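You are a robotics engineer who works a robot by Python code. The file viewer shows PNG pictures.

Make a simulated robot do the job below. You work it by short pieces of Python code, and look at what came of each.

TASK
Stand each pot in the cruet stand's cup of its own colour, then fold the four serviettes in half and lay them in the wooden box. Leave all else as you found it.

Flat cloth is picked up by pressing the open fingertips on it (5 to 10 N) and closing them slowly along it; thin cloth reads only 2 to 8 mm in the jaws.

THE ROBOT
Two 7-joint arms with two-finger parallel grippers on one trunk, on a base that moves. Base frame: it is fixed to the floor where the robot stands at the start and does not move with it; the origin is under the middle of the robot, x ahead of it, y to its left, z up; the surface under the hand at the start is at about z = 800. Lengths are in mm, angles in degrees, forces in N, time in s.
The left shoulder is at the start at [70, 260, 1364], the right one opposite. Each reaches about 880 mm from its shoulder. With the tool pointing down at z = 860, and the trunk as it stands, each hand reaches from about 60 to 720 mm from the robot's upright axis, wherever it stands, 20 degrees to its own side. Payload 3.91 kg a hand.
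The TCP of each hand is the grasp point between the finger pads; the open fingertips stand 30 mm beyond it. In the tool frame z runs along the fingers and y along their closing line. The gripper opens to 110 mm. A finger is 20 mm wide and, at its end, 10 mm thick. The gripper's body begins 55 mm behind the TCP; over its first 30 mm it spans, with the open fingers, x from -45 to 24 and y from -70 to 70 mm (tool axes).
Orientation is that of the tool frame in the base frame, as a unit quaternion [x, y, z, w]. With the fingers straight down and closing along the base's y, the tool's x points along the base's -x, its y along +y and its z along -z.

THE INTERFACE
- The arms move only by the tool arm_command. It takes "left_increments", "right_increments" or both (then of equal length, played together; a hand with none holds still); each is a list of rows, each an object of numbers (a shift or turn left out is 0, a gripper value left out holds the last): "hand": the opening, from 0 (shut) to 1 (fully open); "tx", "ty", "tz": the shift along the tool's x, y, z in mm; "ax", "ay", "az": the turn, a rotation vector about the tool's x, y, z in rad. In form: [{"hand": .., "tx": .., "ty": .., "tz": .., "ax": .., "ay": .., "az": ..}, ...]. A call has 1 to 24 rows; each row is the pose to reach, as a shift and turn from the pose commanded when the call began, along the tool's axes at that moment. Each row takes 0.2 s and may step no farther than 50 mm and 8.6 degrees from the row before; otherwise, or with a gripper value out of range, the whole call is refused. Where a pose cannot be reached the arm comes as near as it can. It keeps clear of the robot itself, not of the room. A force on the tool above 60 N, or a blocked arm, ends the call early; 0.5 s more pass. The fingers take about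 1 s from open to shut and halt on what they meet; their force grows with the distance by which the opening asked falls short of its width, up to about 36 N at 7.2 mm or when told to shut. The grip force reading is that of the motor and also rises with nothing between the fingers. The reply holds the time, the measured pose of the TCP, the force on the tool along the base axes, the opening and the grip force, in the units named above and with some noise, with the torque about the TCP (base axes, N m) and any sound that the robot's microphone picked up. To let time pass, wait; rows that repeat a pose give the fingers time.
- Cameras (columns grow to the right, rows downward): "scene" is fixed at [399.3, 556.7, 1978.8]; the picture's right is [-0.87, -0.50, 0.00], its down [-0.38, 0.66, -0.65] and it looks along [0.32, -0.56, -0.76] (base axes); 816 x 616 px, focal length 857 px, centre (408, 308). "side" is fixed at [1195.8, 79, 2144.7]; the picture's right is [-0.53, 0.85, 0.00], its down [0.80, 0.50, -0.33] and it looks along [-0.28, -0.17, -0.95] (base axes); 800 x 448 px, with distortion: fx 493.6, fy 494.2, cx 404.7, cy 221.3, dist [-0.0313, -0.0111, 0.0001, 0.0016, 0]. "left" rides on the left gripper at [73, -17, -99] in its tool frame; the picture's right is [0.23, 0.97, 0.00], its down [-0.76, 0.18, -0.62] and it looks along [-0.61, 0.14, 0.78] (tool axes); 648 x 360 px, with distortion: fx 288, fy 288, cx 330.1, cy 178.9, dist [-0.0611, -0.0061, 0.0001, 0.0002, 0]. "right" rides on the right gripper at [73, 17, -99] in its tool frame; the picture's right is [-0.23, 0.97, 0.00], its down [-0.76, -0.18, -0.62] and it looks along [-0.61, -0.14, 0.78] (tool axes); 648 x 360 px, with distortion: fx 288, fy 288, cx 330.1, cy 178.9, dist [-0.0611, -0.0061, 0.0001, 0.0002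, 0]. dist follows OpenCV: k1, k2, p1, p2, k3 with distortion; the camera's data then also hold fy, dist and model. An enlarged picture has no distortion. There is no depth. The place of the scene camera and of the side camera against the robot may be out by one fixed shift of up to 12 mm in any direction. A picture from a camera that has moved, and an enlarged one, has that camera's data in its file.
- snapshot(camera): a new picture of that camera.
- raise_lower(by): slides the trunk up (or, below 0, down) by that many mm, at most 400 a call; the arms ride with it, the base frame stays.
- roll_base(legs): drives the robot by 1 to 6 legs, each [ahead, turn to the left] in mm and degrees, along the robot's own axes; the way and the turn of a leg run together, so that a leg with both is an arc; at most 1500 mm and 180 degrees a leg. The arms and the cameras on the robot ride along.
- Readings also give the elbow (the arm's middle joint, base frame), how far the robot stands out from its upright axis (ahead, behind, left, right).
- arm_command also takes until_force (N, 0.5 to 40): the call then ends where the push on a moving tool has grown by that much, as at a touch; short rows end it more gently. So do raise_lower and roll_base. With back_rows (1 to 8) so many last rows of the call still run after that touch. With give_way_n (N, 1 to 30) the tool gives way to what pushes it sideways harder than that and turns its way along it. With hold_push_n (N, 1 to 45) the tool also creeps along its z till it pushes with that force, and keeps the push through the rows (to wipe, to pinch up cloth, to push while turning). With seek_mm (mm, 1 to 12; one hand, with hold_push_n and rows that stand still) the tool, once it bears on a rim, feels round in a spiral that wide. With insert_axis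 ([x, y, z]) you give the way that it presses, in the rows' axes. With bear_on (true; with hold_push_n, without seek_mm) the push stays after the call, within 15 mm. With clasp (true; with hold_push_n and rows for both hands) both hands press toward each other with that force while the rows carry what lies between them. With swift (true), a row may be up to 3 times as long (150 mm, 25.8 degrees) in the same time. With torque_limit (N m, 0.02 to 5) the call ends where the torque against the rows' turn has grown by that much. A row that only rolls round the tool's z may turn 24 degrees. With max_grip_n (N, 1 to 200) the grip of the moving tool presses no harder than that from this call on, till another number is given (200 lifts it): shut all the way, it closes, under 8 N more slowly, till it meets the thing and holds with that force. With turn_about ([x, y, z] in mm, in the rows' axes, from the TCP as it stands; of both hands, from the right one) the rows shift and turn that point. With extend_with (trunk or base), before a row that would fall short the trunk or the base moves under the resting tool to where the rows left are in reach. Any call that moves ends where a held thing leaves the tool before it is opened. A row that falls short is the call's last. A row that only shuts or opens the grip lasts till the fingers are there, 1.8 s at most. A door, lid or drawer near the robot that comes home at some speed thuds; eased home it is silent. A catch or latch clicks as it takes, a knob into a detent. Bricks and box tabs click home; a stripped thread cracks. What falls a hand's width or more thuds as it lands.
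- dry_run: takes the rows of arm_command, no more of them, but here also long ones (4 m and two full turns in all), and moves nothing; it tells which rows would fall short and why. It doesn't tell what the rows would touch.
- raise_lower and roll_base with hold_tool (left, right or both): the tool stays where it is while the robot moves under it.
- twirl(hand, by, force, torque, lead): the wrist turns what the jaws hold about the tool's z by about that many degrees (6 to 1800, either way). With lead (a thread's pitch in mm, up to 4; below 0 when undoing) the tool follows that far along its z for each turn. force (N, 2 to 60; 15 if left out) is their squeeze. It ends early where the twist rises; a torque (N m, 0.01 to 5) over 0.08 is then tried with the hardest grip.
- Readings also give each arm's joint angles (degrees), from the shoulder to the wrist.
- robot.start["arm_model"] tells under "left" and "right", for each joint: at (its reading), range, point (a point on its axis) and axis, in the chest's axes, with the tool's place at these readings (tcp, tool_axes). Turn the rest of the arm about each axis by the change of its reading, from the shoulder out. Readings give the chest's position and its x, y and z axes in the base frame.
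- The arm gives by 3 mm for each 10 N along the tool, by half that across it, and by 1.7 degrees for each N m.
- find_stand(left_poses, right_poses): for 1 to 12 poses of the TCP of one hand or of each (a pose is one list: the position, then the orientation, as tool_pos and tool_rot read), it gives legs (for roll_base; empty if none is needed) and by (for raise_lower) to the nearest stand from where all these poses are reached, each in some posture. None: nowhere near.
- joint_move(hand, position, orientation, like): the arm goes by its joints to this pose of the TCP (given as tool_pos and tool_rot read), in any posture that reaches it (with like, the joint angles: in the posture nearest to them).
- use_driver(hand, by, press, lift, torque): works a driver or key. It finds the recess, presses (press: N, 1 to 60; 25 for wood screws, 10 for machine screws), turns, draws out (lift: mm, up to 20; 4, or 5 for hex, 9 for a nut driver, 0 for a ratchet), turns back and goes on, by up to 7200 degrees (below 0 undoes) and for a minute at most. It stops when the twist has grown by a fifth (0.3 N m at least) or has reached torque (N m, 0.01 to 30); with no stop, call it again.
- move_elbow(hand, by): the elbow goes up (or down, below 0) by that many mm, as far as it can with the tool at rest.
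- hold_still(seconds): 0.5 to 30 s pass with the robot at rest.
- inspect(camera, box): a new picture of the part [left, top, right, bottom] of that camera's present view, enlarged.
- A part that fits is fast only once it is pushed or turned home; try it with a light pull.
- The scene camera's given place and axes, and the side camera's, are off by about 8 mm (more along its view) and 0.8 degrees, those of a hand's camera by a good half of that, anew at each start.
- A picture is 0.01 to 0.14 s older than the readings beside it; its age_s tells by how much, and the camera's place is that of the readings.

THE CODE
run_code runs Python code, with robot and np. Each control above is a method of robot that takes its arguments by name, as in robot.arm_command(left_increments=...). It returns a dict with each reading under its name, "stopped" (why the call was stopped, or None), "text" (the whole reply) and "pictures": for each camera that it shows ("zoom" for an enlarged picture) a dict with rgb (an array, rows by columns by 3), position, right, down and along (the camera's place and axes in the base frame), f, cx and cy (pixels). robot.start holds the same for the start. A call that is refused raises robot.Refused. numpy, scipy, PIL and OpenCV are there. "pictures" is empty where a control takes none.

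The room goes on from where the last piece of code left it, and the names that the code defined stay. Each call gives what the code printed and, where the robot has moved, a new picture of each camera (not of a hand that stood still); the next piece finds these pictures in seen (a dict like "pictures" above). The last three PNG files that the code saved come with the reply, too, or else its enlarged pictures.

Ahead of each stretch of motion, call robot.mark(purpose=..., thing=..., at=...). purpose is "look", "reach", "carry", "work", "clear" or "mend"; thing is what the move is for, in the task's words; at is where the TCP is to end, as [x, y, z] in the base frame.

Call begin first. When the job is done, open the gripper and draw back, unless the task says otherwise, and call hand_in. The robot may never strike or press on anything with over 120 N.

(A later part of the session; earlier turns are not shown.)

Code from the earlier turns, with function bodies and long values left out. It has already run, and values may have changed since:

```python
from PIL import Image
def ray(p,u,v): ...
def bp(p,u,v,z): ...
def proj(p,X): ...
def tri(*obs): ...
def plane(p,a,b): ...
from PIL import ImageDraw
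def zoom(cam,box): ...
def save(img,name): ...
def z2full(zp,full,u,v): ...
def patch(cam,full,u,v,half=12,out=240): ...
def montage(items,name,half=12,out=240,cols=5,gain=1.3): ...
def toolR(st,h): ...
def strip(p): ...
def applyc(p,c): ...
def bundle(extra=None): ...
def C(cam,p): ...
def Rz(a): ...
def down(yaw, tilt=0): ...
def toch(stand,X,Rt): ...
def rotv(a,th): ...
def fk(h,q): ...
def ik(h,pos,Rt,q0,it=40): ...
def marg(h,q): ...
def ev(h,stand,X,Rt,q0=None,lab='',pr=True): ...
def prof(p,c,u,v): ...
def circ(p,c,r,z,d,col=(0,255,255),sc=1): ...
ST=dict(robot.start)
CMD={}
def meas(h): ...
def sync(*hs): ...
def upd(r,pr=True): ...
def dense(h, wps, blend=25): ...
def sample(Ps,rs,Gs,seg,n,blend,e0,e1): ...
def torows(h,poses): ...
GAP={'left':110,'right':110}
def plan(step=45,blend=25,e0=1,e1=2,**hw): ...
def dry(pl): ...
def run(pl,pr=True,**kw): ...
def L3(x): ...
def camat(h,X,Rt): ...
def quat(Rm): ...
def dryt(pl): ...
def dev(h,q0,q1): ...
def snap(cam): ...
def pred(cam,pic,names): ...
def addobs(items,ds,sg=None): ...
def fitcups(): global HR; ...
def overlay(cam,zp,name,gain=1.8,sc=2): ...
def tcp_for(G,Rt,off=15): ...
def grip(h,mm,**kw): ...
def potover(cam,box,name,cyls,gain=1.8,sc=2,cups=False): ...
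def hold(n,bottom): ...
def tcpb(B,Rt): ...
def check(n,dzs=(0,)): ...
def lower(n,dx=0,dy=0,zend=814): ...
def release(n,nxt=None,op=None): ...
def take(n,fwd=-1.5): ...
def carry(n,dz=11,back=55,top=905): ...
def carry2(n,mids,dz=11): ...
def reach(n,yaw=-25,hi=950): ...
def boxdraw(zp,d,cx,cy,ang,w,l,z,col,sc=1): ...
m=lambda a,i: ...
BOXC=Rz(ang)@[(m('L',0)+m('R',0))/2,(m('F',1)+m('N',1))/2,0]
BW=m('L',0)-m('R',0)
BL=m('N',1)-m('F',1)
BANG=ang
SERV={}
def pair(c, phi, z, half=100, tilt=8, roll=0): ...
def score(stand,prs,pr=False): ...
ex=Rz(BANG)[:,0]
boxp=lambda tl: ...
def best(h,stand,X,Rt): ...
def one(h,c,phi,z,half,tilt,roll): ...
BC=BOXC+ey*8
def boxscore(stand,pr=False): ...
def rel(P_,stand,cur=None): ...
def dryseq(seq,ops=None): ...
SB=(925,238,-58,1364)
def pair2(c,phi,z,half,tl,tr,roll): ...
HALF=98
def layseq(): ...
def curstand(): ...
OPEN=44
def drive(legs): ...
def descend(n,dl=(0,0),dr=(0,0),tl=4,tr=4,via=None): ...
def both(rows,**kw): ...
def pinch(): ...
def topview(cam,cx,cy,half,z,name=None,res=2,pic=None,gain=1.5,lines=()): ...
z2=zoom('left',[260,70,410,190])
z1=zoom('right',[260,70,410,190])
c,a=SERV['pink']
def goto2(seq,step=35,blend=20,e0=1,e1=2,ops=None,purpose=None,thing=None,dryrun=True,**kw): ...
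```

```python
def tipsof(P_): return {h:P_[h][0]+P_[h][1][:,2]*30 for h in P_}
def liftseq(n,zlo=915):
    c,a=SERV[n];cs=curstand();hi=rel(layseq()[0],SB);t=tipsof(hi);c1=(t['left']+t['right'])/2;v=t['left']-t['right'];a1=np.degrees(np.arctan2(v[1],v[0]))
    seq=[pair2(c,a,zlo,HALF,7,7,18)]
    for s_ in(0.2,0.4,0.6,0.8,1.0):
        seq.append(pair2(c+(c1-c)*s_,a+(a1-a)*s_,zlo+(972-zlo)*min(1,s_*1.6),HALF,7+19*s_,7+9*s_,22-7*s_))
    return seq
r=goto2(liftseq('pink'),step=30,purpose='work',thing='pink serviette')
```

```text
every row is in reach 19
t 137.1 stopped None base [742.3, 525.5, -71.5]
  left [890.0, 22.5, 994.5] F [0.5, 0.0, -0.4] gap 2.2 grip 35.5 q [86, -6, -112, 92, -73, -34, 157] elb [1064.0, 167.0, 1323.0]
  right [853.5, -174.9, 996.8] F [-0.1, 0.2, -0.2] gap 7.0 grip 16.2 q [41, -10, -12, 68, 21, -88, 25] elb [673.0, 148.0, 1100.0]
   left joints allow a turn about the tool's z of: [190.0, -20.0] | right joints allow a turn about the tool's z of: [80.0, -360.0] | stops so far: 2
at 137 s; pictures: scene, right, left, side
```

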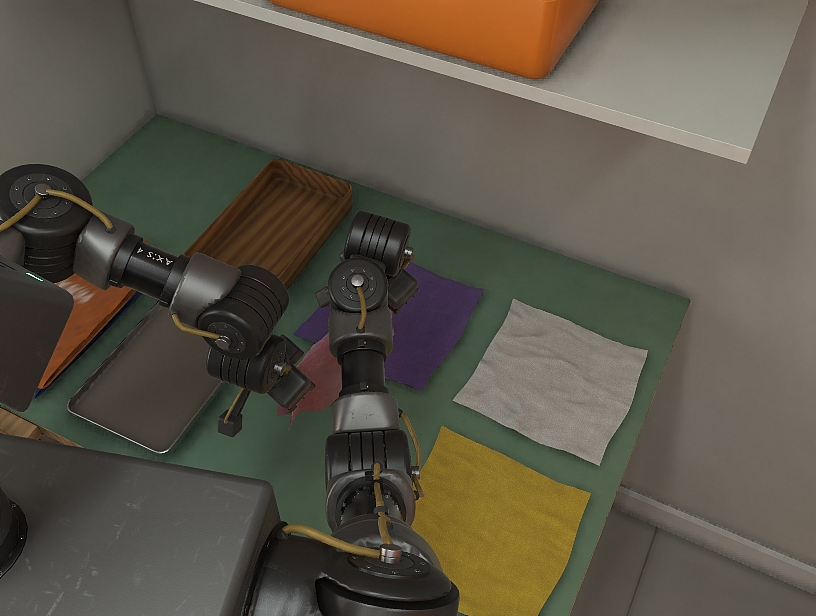

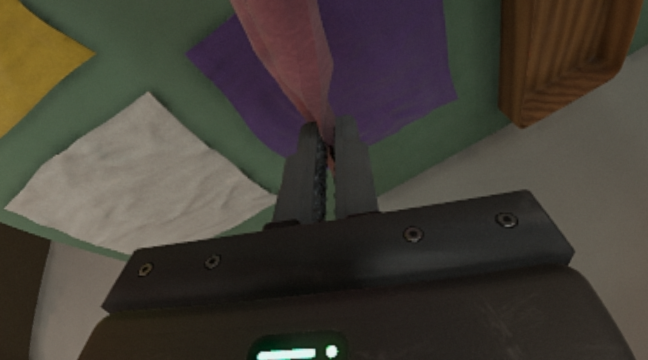

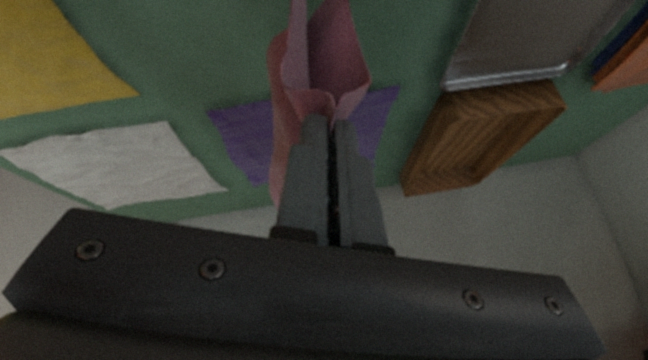

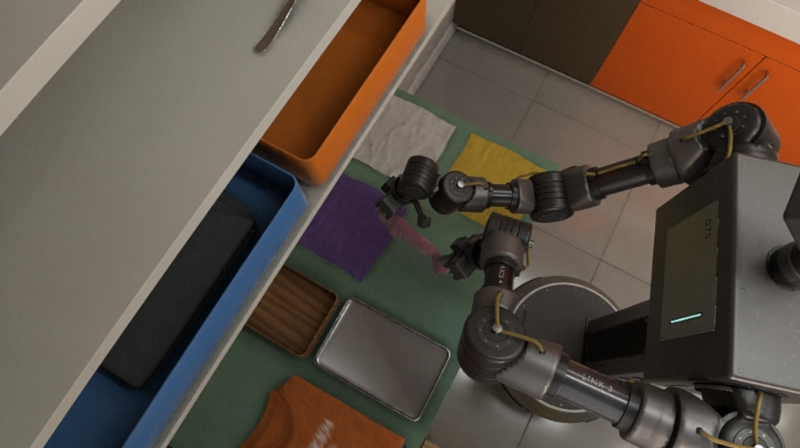

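```python
def legs_to(x,y,th,rev=False):
    cs=curstand();d=np.hypot(x-cs[0],y-cs[1]);hd=np.degrees(np.arctan2(y-cs[1],x-cs[0]))
    if rev: hd+=180;d=-d
    w=lambda a:(a+180)%360-180
    L_=[[0,w(hd-cs[2])],[d,0],[0,w(th-hd)]];return [l for l in L_ if abs(l[0])>3 or abs(l[1])>1.0]
lg=legs_to(*SB[:3]);print(lg)
robot.mark(purpose='carry',thing='pink serviette',at=L3(layseq()[0]['right'][0]))
drive(lg);print(curstand())
```

```text
[[0, np.float64(13.702628790782654)], [np.float64(338.9611334651806), 0]]
t 141.0 stopped None base [932.3, 230.5, -57.5]
  left [1193.2, -227.7, 993.5] F [0.7, 0.0, -0.5] gap 2.2 grip 35.9 q [86, -6, -112, 92, -73, -34, 157] elb [1328.0, -45.0, 1322.0]
  right [1204.1, -427.9, 996.1] F [0.0, 0.2, 0.0] gap 7.0 grip 16.9 q [41, -10, -12, 68, 22, -88, 25] elb [953.0, -157.0, 1101.0]
   stops so far: 2
(933.1, 225.5, -57.79905845183471, 1362.1)
at 141 s; pictures: scene, right, left, side
```

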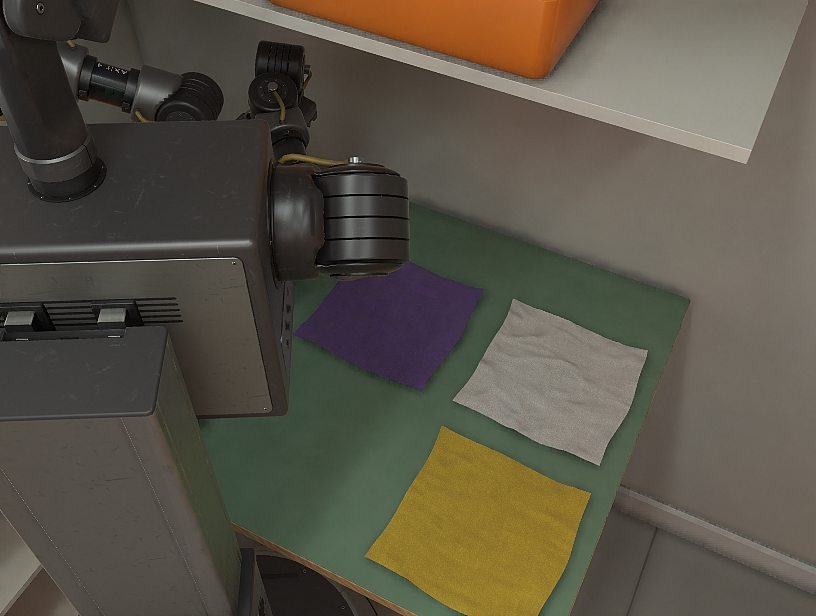

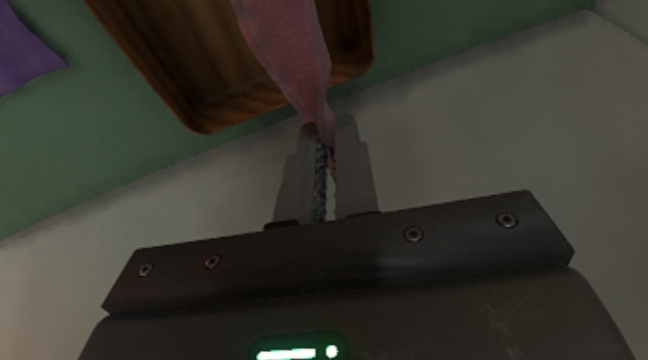

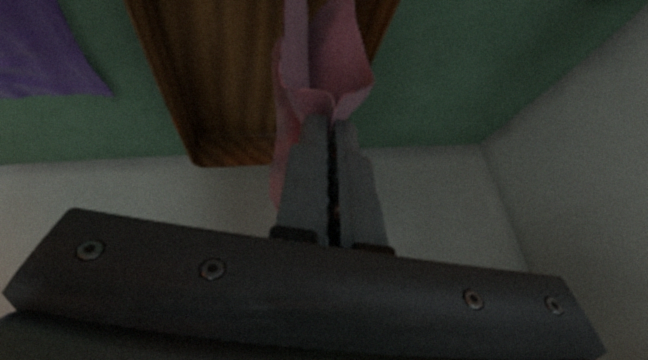

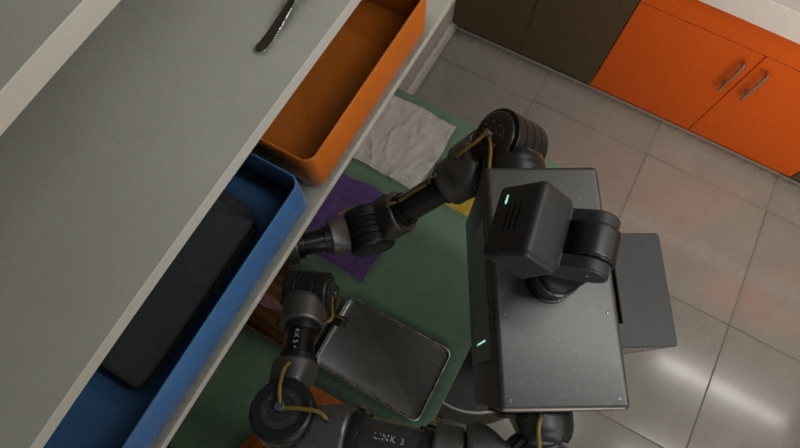

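```python
def emul(h,poses):
    cs=curstand();q=np.array(ST[h+'_joint angles'],float);out=[]
    for p,Rm,*_ in poses:
        pc,Rc=toch(cs,p,Rm);q,e=ik(h,pc,Rc,q,it=8);out.append((Rz(cs[2])@fk(h,q)[2][3]+[cs[0],cs[1],cs[3]],q))
    return out
PH=90+BANG
def lay_path(dz=0):
    return [pair2(BC+ex*o,PH,z+dz,HALF,tl,tr,rl) for o,z,tl,tr,rl in((55,955,24,15,16),(68,918,19,13,15),(40,892,16,12,13),(0,853,13,10,10),(-30,829,11,9,7),(-41,821,10,9,6))]
seq=lay_path()
for h in('left','right'):
    print(h,[ (e.round(),q.round()) for e,q in emul(h,[P_[h] for P_ in seq])])
pl=plan(step=22,blend=12,**{h:[P_[h] for P_ in seq] for h in('left','right')});print(dryt(pl),len(pl['left']))
for h in('left','right'):
    f=snap(h);im=Image.fromarray(np.clip(f['rgb']*2.2,0,255).astype(np.uint8)).resize((1296,720),Image.LANCZOS);d=ImageDraw.Draw(im)
    cz=C(h,f)
    for z_,w_,l_,col in((851,BW,BL,(0,255,255)),(807,BW-10,BL-10,(255,0,255))):
        cs_=[np.r_[BOXC[:2],z_]+Rz(BANG)@[a*w_/2,b*l_/2,0] for a,b in((1,1),(1,-1),(-1,-1),(-1,1),(1,1))]
        for A1,A2 in zip(cs_,cs_[1:]):
            pts=[A1+(A2-A1)*t for t in np.linspace(0,1,30)];pts=[tuple(proj(cz,p)*2) for p in pts if (p-cz['position'])@cz['along']>0.55*np.linalg.norm(p-cz['position'])]
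            if len(pts)>1:d.line(pts,fill=col)
    im.save(h+'.png')
```

```text
left [(array([1355.,  -34., 1318.]), array([  85.,   -2., -113.,   93.,  -72.,  -34.,  154.])), (array([1356.,  -30., 1296.]), array([  82.,   -2., -114.,   86.,  -68.,  -30.,  147.])), (array([1331.,  -37., 1276.]), array([  79.,   -5., -114.,   79.,  -67.,  -27.,  145.])), (array([1295.,  -41., 1246.]), array([  74.,  -10., -115.,   69.,  -64.,  -24.,  141.])), (array([1270.,  -41., 1228.]), array([  70.,  -14., -116.,   62.,  -61.,  -20.,  138.])), (array([1258.,  -41., 1222.]), array([  69.,  -15., -116.,   59.,  -60.,  -19.,  137.]))]
right [(array([ 976., -149., 1114.]), array([ 43., -14., -11.,  60.,  21., -82.,  26.])), (array([ 989., -153., 1129.]), array([ 45., -16.,  -7.,  48.,  18., -75.,  27.])), (array([ 975., -152., 1115.]), array([ 43., -14.,  -6.,  50.,  18., -76.,  26.])), (array([ 956., -154., 1100.]), array([ 40., -11.,  -5.,  48.,  16., -75.,  24.])), (array([ 943., -157., 1092.]), array([ 39.,  -9.,  -5.,  47.,  16., -75.,  23.])), (array([ 937., -157., 1088.]), array([ 38.,  -9.,  -6.,  48.,  16., -75.,  23.]))]
every row is in reach 12
at 142 s; pictures: scene, side, left.png, right.png
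```

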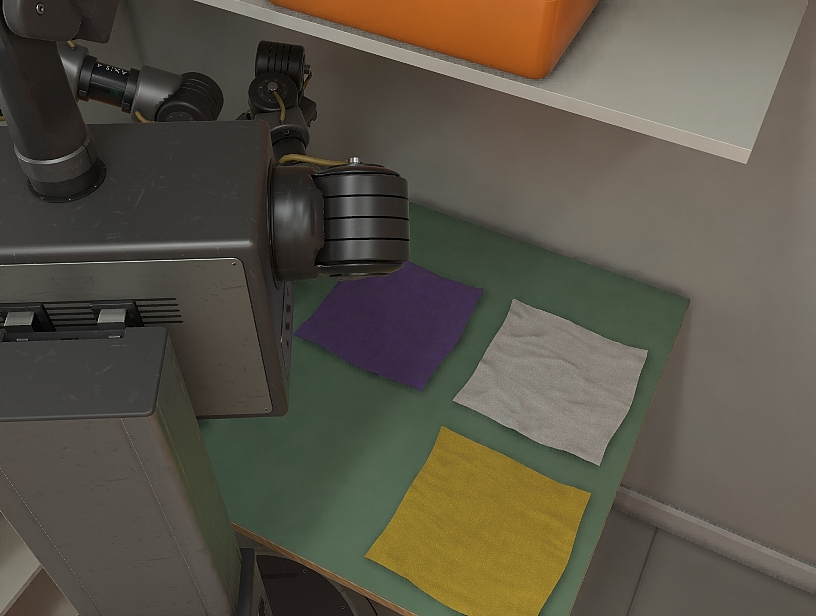

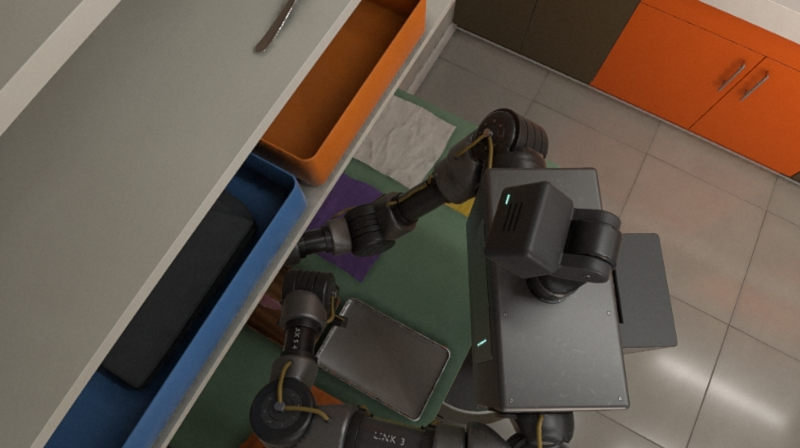

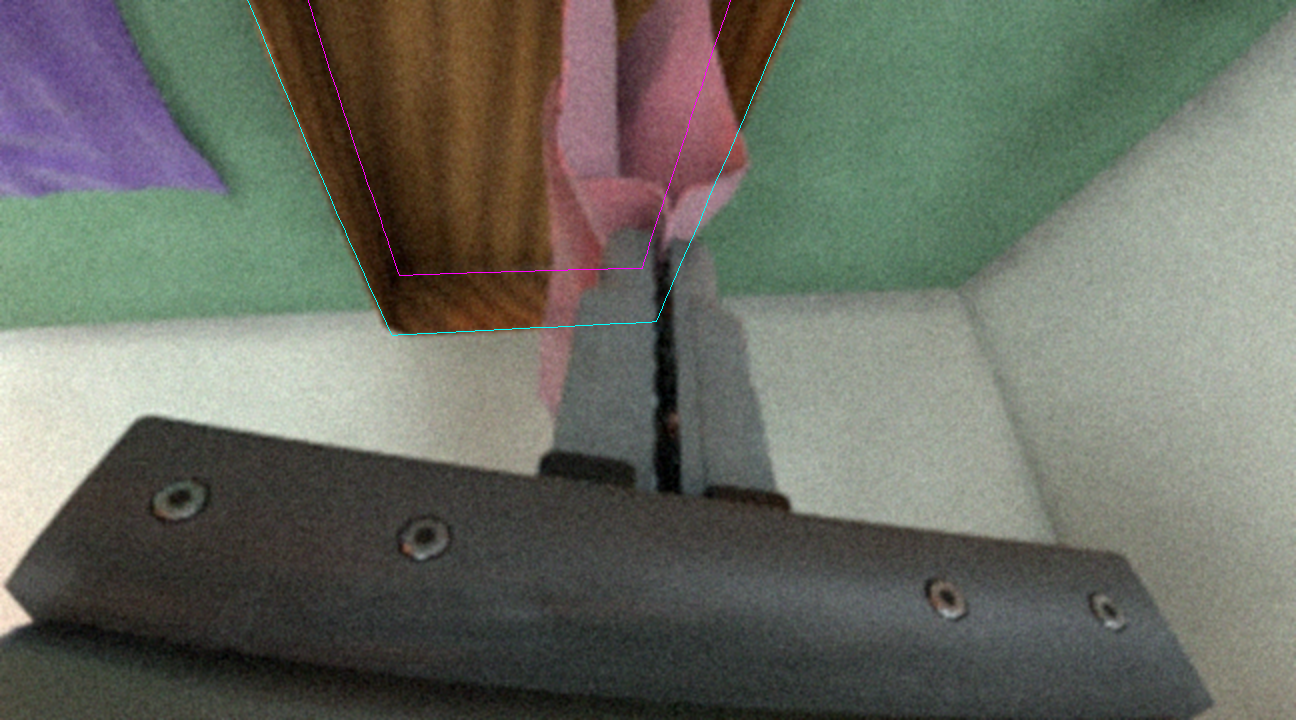

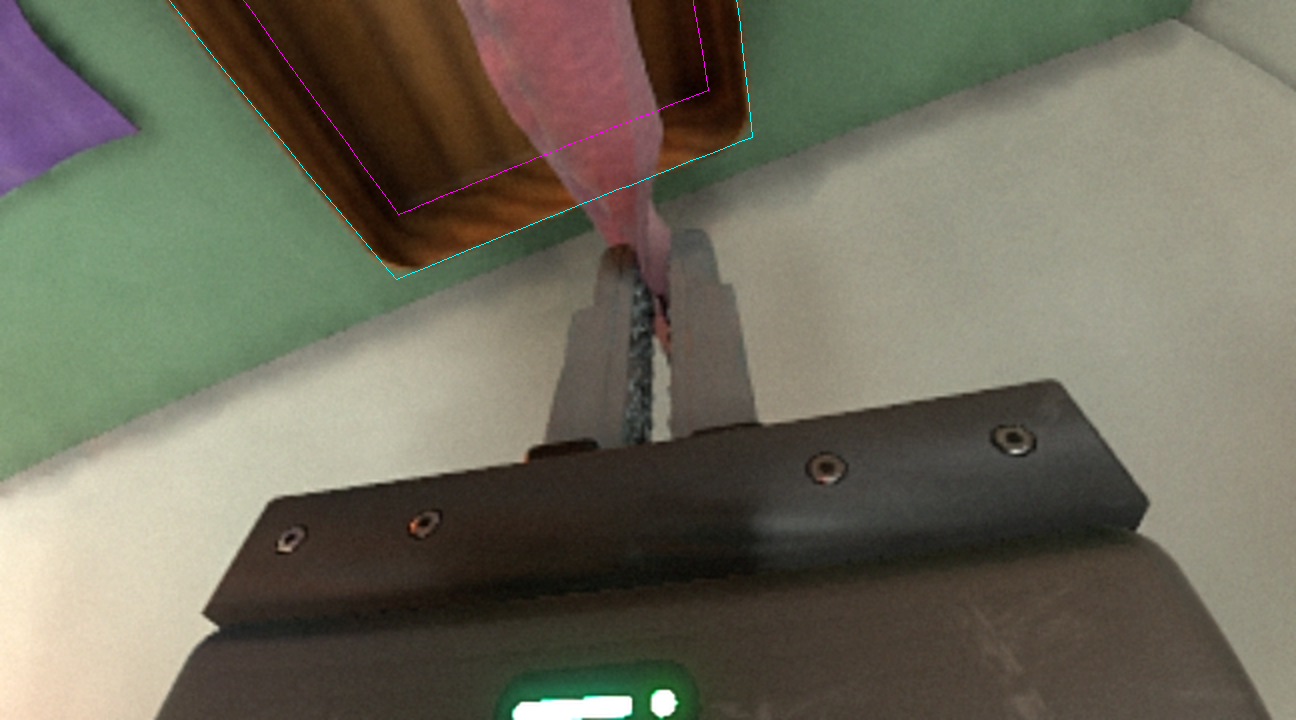

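```python
def lay_path(dz=0,t0=(14,10),t1=(6,7)):
    sp=((62,970,0.0,20),(101,958,0.6,23),(101,938,1,22),(62,922,1,17),(12,884,1,12),(-20,848,1,9),(-43,821,1,6))
    return [pair2(BC+ex*o,PH,z+(dz if i>2 else 0),HALF,t0[0]+(t1[0]-t0[0])*s_,t0[1]+(t1[1]-t0[1])*s_,rl) for i,(o,z,s_,rl) in enumerate(sp)]
seq=lay_path()
for h in('left','right'):
    print(h,[ (e.round(),q.round()) for e,q in emul(h,[P_[h] for P_ in seq])])
r=goto2(seq,step=22,blend=10,purpose='carry',thing='pink serviette')
```

```text
left [(array([1324.,  -49., 1333.]), array([  87.,   -7., -112.,   84.,  -80.,  -22.,  152.])), (array([1327.,  -47., 1327.]), array([  86.,   -7., -114.,   77.,  -80.,  -19.,  146.])), (array([1317.,  -49., 1312.]), array([  84.,   -8., -115.,   71.,  -79.,  -16.,  142.])), (array([1307.,  -51., 1300.]), array([  82.,  -10., -114.,   69.,  -76.,  -15.,  142.])), (array([1281.,  -52., 1271.]), array([  77.,  -13., -114.,   64.,  -71.,  -15.,  140.])), (array([1256.,  -50., 1244.]), array([  73.,  -16., -115.,   57.,  -67.,  -14.,  138.])), (array([1239.,  -45., 1224.]), array([  69.,  -18., -116.,   52.,  -63.,  -13.,  135.]))]
right [(array([ 988., -151., 1126.]), array([ 45., -16.,  -2.,  60.,  19., -85.,  23.])), (array([1010., -155., 1154.]), array([ 50., -19.,   5.,  47.,  16., -76.,  23.])), (array([1010., -162., 1162.]), array([ 51., -19.,   7.,  41.,  14., -73.,  24.])), (array([ 993., -160., 1140.]), array([ 48., -16.,   2.,  47.,  17., -78.,  22.])), (array([ 967., -159., 1113.]), array([ 43., -13.,  -2.,  50.,  18., -80.,  21.])), (array([ 951., -158., 1099.]), array([ 40., -11.,  -2.,  48.,  18., -78.,  20.])), (array([ 942., -161., 1094.]), array([ 40.,  -9.,  -3.,  45.,  17., -76.,  20.]))]
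every row is in reach 16
t 145.2 stopped None base [932.3, 230.5, -57.5]
  left [1134.4, -228.6, 851.0] F [0.2, 0.2, -0.4] gap 2.2 grip 36.2 q [70, -19, -118, 52, -62, -12, 136] elb [1238.0, -45.0, 1227.0]
  right [1145.2, -423.3, 850.6] F [0.1, 0.1, 0.0] gap 6.9 grip 17.4 q [39, -8, -4, 46, 13, -76, 25] elb [935.0, -161.0, 1091.0]
   left joints allow a turn about the tool's z of: [320.0, -90.0] | right joints allow a turn about the tool's z of: [40.0, -350.0] | stops so far: 2
at 145 s; pictures: scene, right, left, side
```

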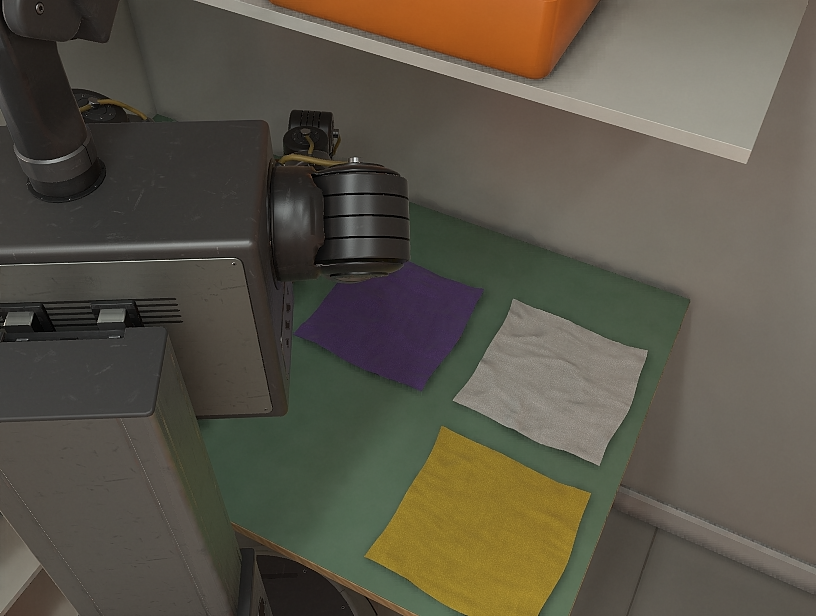

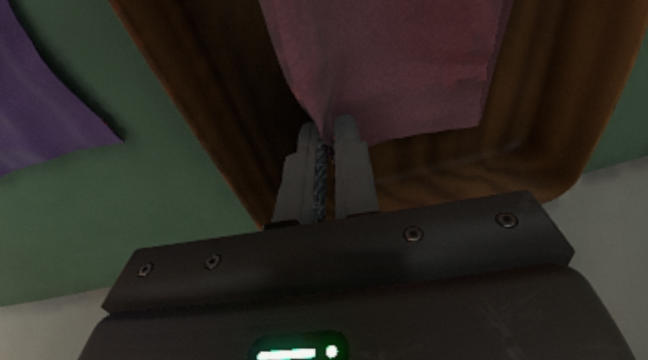

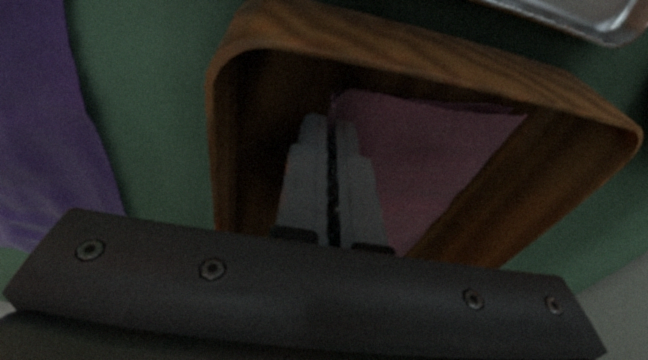

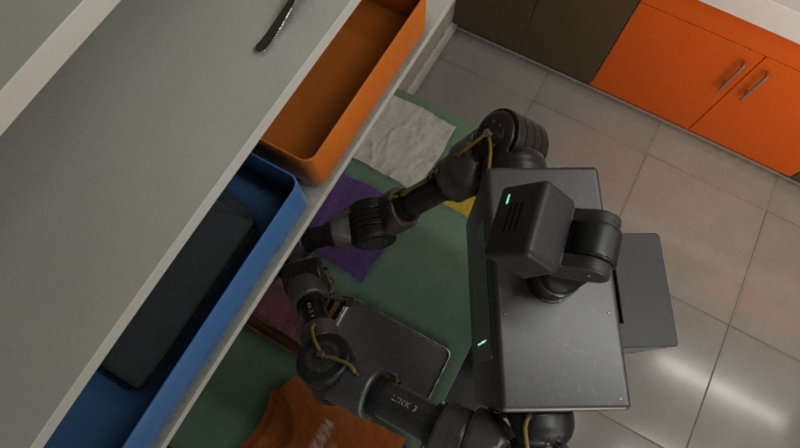

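```python
def bright(zp,name,g=2.6,sc=2):
    im=Image.fromarray(np.clip(zp['rgb'].astype(float)*g,0,255).astype(np.uint8));im.resize((im.width*sc,im.height*sc),Image.LANCZOS).save(name)
def inbox(X): return Rz(-BANG)@(np.array(X)-BOXC)
z1=zoom('right',[240,0,560,178]);bright(z1,'a.png');z2=zoom('left',[280,60,600,238]);bright(z2,'b.png',3)
print(inbox(bp(C('right',snap('right')),478,126,811)),inbox(bp(C('left',snap('left')),527,114,811)))
```

```text
[  46.3 -117.8  811. ] [ 63.8 133.2 811. ]
at 145 s; pictures: a.png, b.png
```

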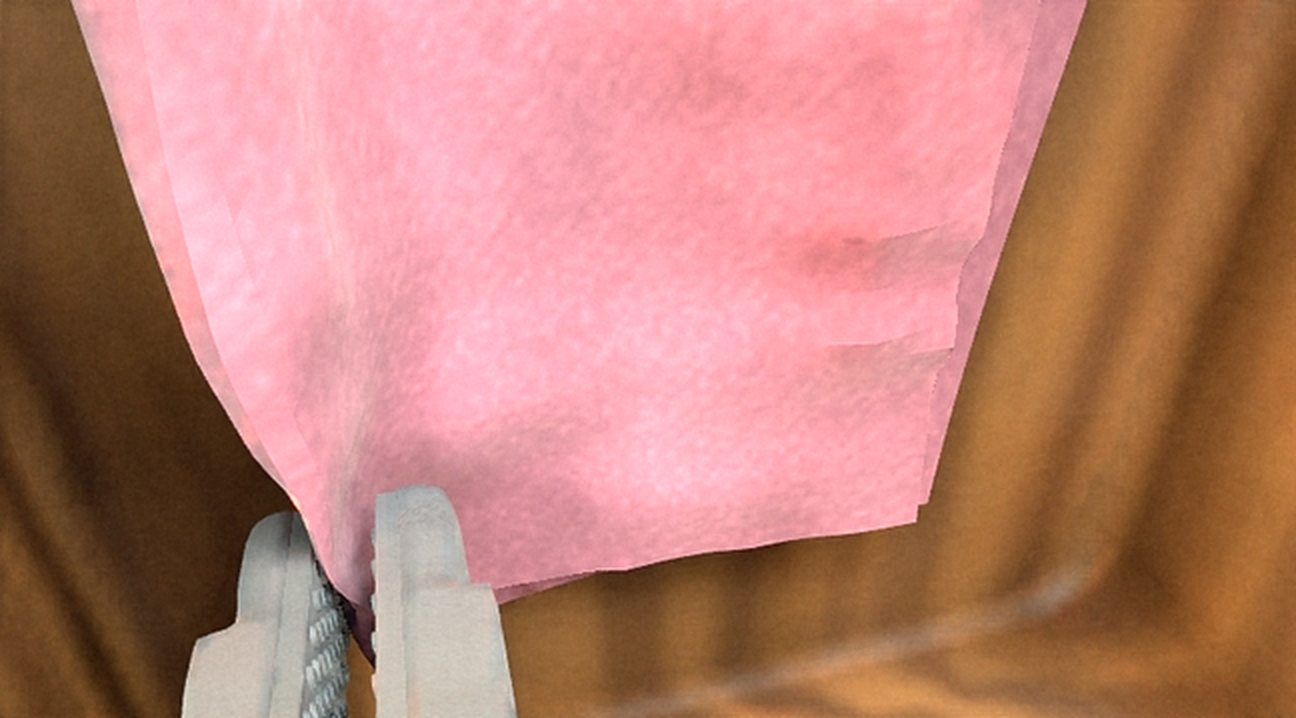

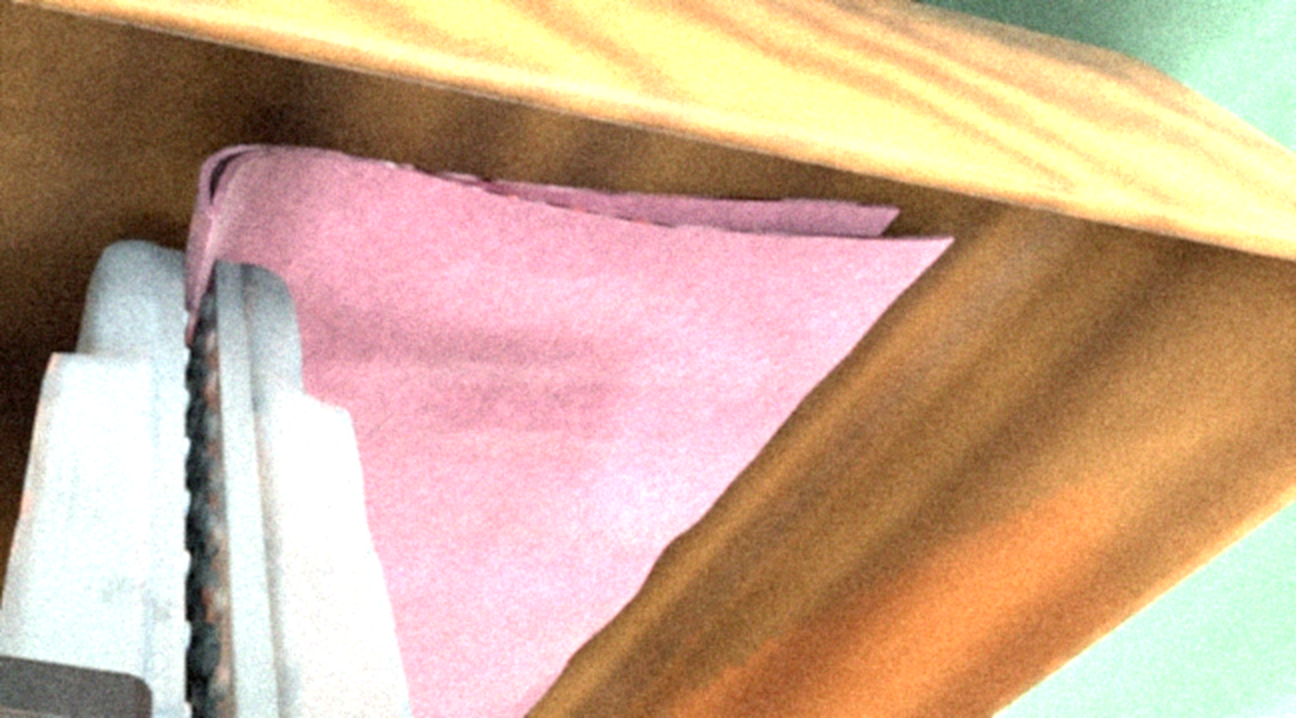

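```python
def letgo(n,z0=821,o0=-43):
    robot.mark(purpose='clear',thing=n+' serviette',at=L3(pair2(BC+ex*(o0-10),PH,915,HALF,10,9,6)['right'][0]))
    r=upd(robot.arm_command(left_increments=[{'hand':24/110}],right_increments=[{'hand':24/110}]));GAP['left']=GAP['right']=24
    return goto2([pair2(BC+ex*(o0-7),PH,z0+12,HALF,6,7,3),pair2(BC+ex*(o0-10),PH,z0+40,HALF,7,8,3),pair2(BC+ex*(o0-10),PH,915,HALF,8,9,6)],step=22,blend=6,ops=[24,24,OPEN])
r=letgo('pink')
z1=zoom('right',[170,0,530,200]);bright(z1,'a.png',2);z2=zoom('left',[170,0,530,200]);bright(z2,'b.png',2.5)
```

```text
t 146.0 stopped None base [932.3, 230.5, -57.5]
  left [1134.2, -228.7, 850.8] F [0.2, 0.3, -0.2] gap 24.3 grip 0.1 q [70, -19, -118, 52, -62, -12, 136] elb [1237.0, -45.0, 1227.0]
  right [1145.4, -423.7, 851.2] F [-0.1, 0.0, 0.0] gap 23.8 grip 0.1 q [39, -8, -4, 46, 13, -76, 25] elb [936.0, -161.0, 1092.0]
   left joints allow a turn about the tool's z of: [320.0, -90.0] | right joints allow a turn about the tool's z of: [40.0, -350.0] | stops so far: 2
every row is in reach 7
t 148.1 stopped None base [932.3, 230.5, -57.5]
  left [1124.7, -227.9, 944.9] F [0.3, 0.2, -0.2] gap 42.2 grip 0.0 q [79, -15, -108, 70, -72, -15, 146] elb [1271.0, -56.0, 1284.0]
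  right [1135.5, -423.5, 945.2] F [-0.4, 0.0, 0.1] gap 45.0 grip 0.2 q [37, -5, -11, 68, 18, -95, 24] elb [917.0, -163.0, 1081.0]
   left joints allow a turn about the tool's z of: [180.0, -30.0] | right joints allow a turn about the tool's z of: [60.0, -360.0] | stops so far: 2
at 148 s; pictures: scene, right, left, side, a.png, b.png
```

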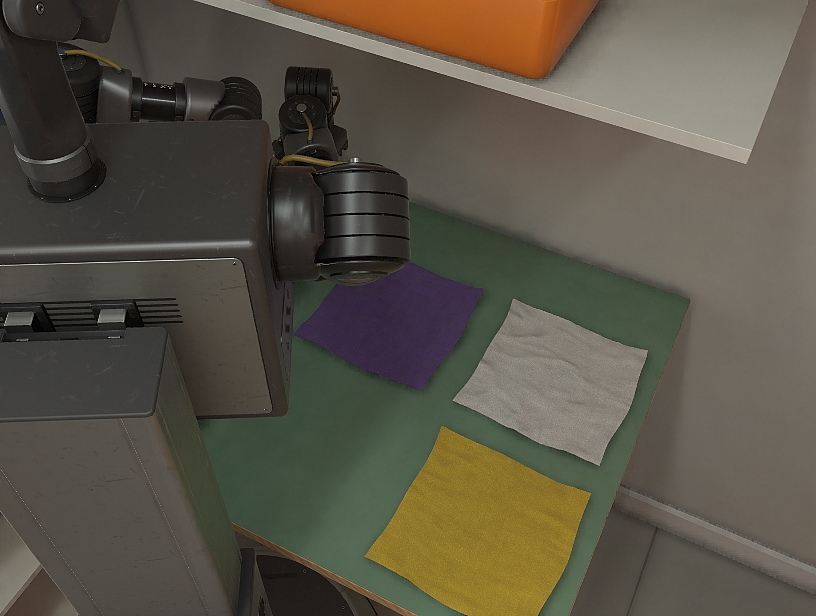

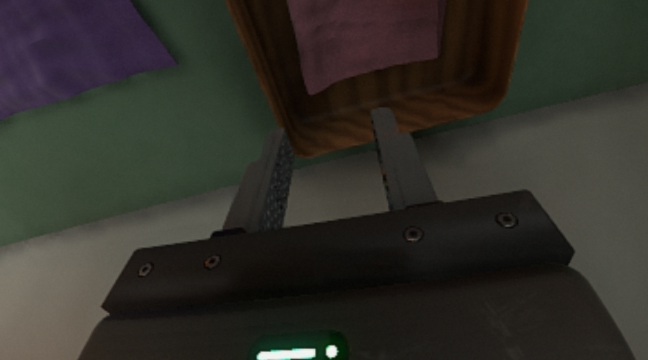

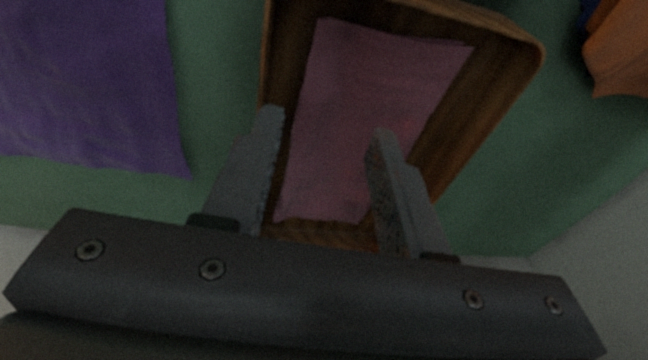

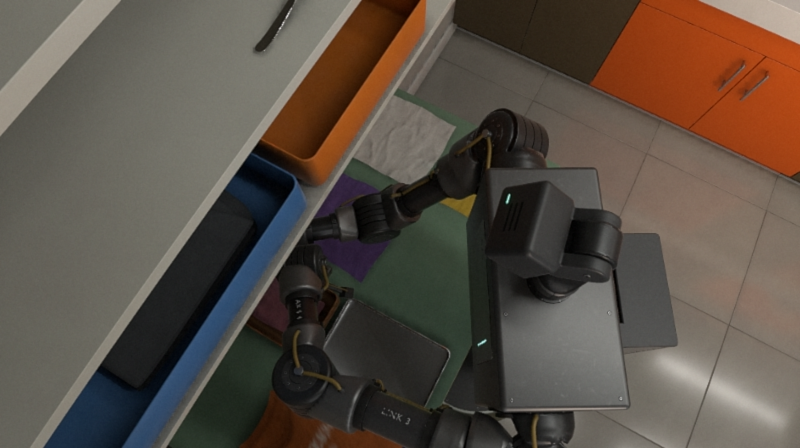

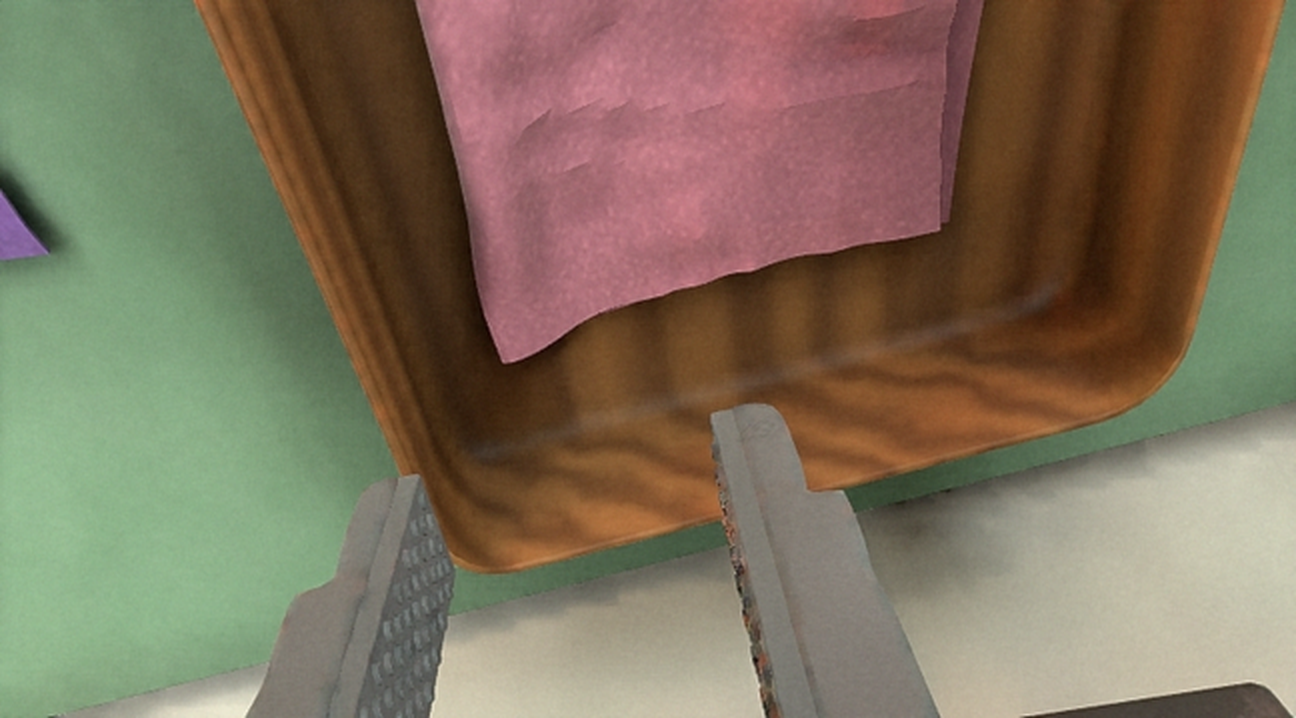

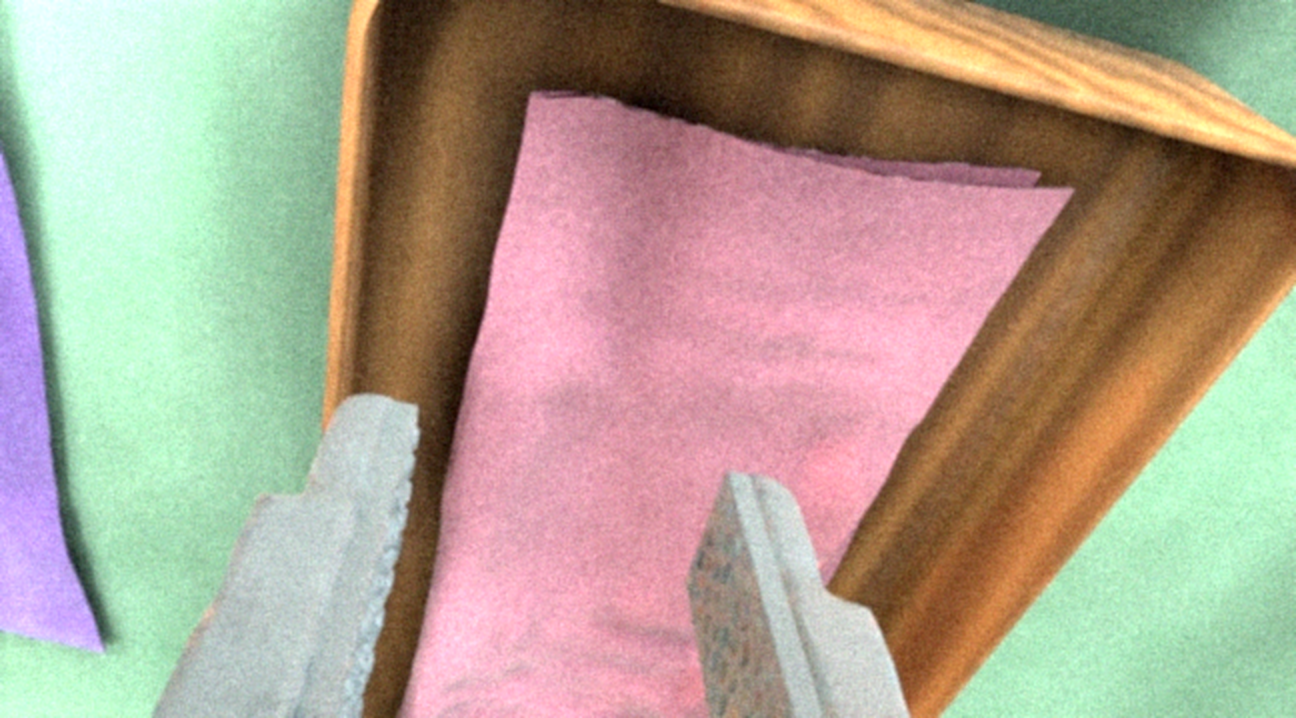

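```python
Lq=C('left',snap('left'));Rq=C('right',snap('right'));z1c=C('right',z1);z2c=C('left',z2)
print('far fold corner',inbox(tri((z1c,506/2,362/2),(Lq,274,222))[0]),'far free',inbox(bp(z1c,941/2,231/2,810)),'near fold',inbox(bp(z2c,531/2,93/2,812)),'near free',inbox(bp(z2c,1073/2,188/2,810)),inbox(bp(z2c,1039/2,172/2,807)))
def curpair():
    t=tipsof(CMD);c=(t['left']+t['right'])/2;v=t['left']-t['right'];return c,np.degrees(np.arctan2(v[1],v[0]))
def to_pre(n,stand,z=915,back=22,N=4):
    c,a=SERV[n];cs=curstand();f=Rz(stand[2])[:,0]
    pre=rel(pair2(c-f*back,a,z,HALF,5,5,18),stand);t=tipsof(pre);c1=(t['left']+t['right'])/2;v=t['left']-t['right'];a1=np.degrees(np.arctan2(v[1],v[0]));c0,a0=curpair()
    return [pair2(c0+(c1-c0)*s_,a0+(a1-a0)*s_,c0[2]+(z-c0[2])*s_,HALF,8-3*s_,9-4*s_,6+12*min(1,1.5*s_)) for s_ in np.linspace(0,1,N+1)[1:]]
cs=curstand();SPu=(cs[0],cs[1],-84,cs[3])
seq=to_pre('purple',SPu)
c,a=SERV['purple']
print(dryseq(seq+[rel(pair2(c,a,802,HALF,4,4,0),SPu),rel(pair2(c,a,915,HALF,7,7,18),SPu),rel(pair2(c,a+10,972,HALF,10,9,24),SPu)]))
r=goto2(seq,step=42,purpose='reach',thing='purple serviette')
```

```text
far fold corner [ -65.1 -120.   815.2] far free [  49.4 -120.3  810. ] near fold [-57.  126.6 812. ] near free [ 66.2 131.5 810. ] [ 58.3 132.3 807. ]
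every row is in reach
every row is in reach 11
t 150.8 stopped None base [932.3, 230.5, -57.5]
  left [1206.3, -175.4, 943.9] F [0.3, 0.2, -0.1] gap 42.2 grip 0.0 q [87, 2, -122, 99, -53, -26, 89] elb [1377.0, -22.0, 1324.0]
  right [1032.5, -266.1, 943.8] F [-0.3, -0.1, -0.2] gap 45.0 grip 0.0 q [24, 21, -56, 113, 44, -109, 108] elb [741.0, -168.0, 1038.0]
   left joints allow a turn about the tool's z of: [270.0, -90.0] | right joints allow a turn about the tool's z of: [70.0, -100.0] | stops so far: 2
at 151 s; pictures: scene, right, left, side
```

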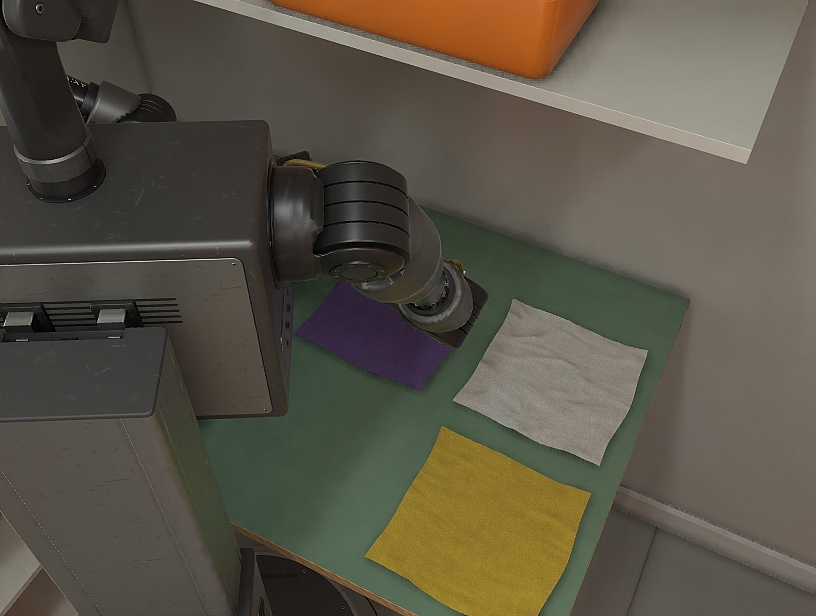

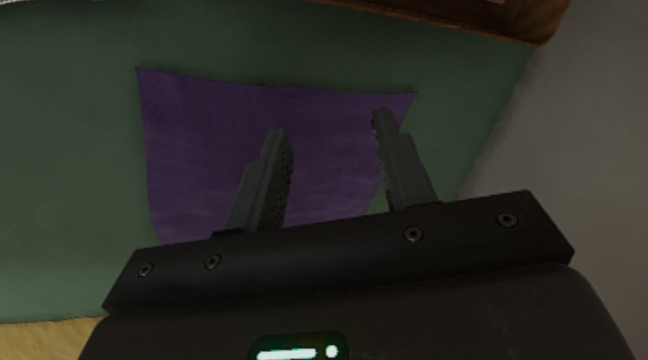

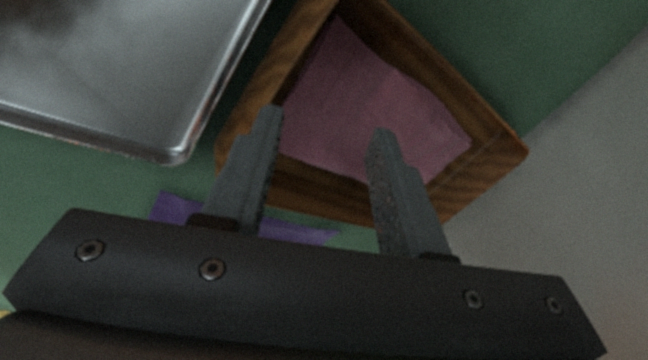

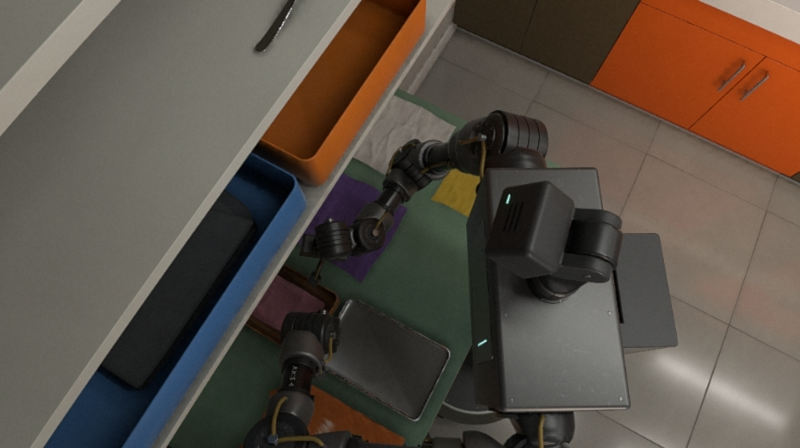

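```python
upd(robot.move_elbow(hand='left',by=-110))
if ST['left_elbow'][2]<1260:
    drive([[0,-84-curstand()[2]]]);print(curstand())
    R3=snap('right');L3_=snap('left')
    items=pred('right',R3,['purple2','purple3'])+pred('left',L3_,['purple1','purple4']);montage(items,'m1.png',gain=2,cols=4)
```

```text
t 152.2 stopped None base [932.3, 230.5, -57.5]
  left [1206.4, -175.8, 944.0] F [0.3, 0.2, -0.1] gap 42.2 grip 0.0 q [69, 8, -94, 96, -76, -38, 77] elb [1398.0, 20.0, 1224.0]
  right [1032.5, -266.4, 943.6] F [-0.2, -0.1, 0.1] gap 45.0 grip 0.0 q [24, 21, -56, 113, 44, -109, 107] elb [742.0, -168.0, 1038.0]
   stops so far: 2
t 154.1 stopped None base [933.3, 227.7, -84.9]
  left [994.3, -256.9, 943.6] F [0.2, 0.4, -0.3] gap 42.2 grip 0.1 q [69, 8, -94, 95, -76, -38, 77] elb [1253.0, -169.0, 1224.0]
  right [798.3, -258.4, 943.6] F [-0.1, -0.3, -0.2] gap 45.0 grip 0.1 q [24, 21, -56, 113, 44, -109, 107] elb [583.0, -38.0, 1037.0]
   stops so far: 2
(933.3, 226.5, -84.88234444442634, 1362.1)
at 154 s; pictures: scene, right, left, side, m1.png
```

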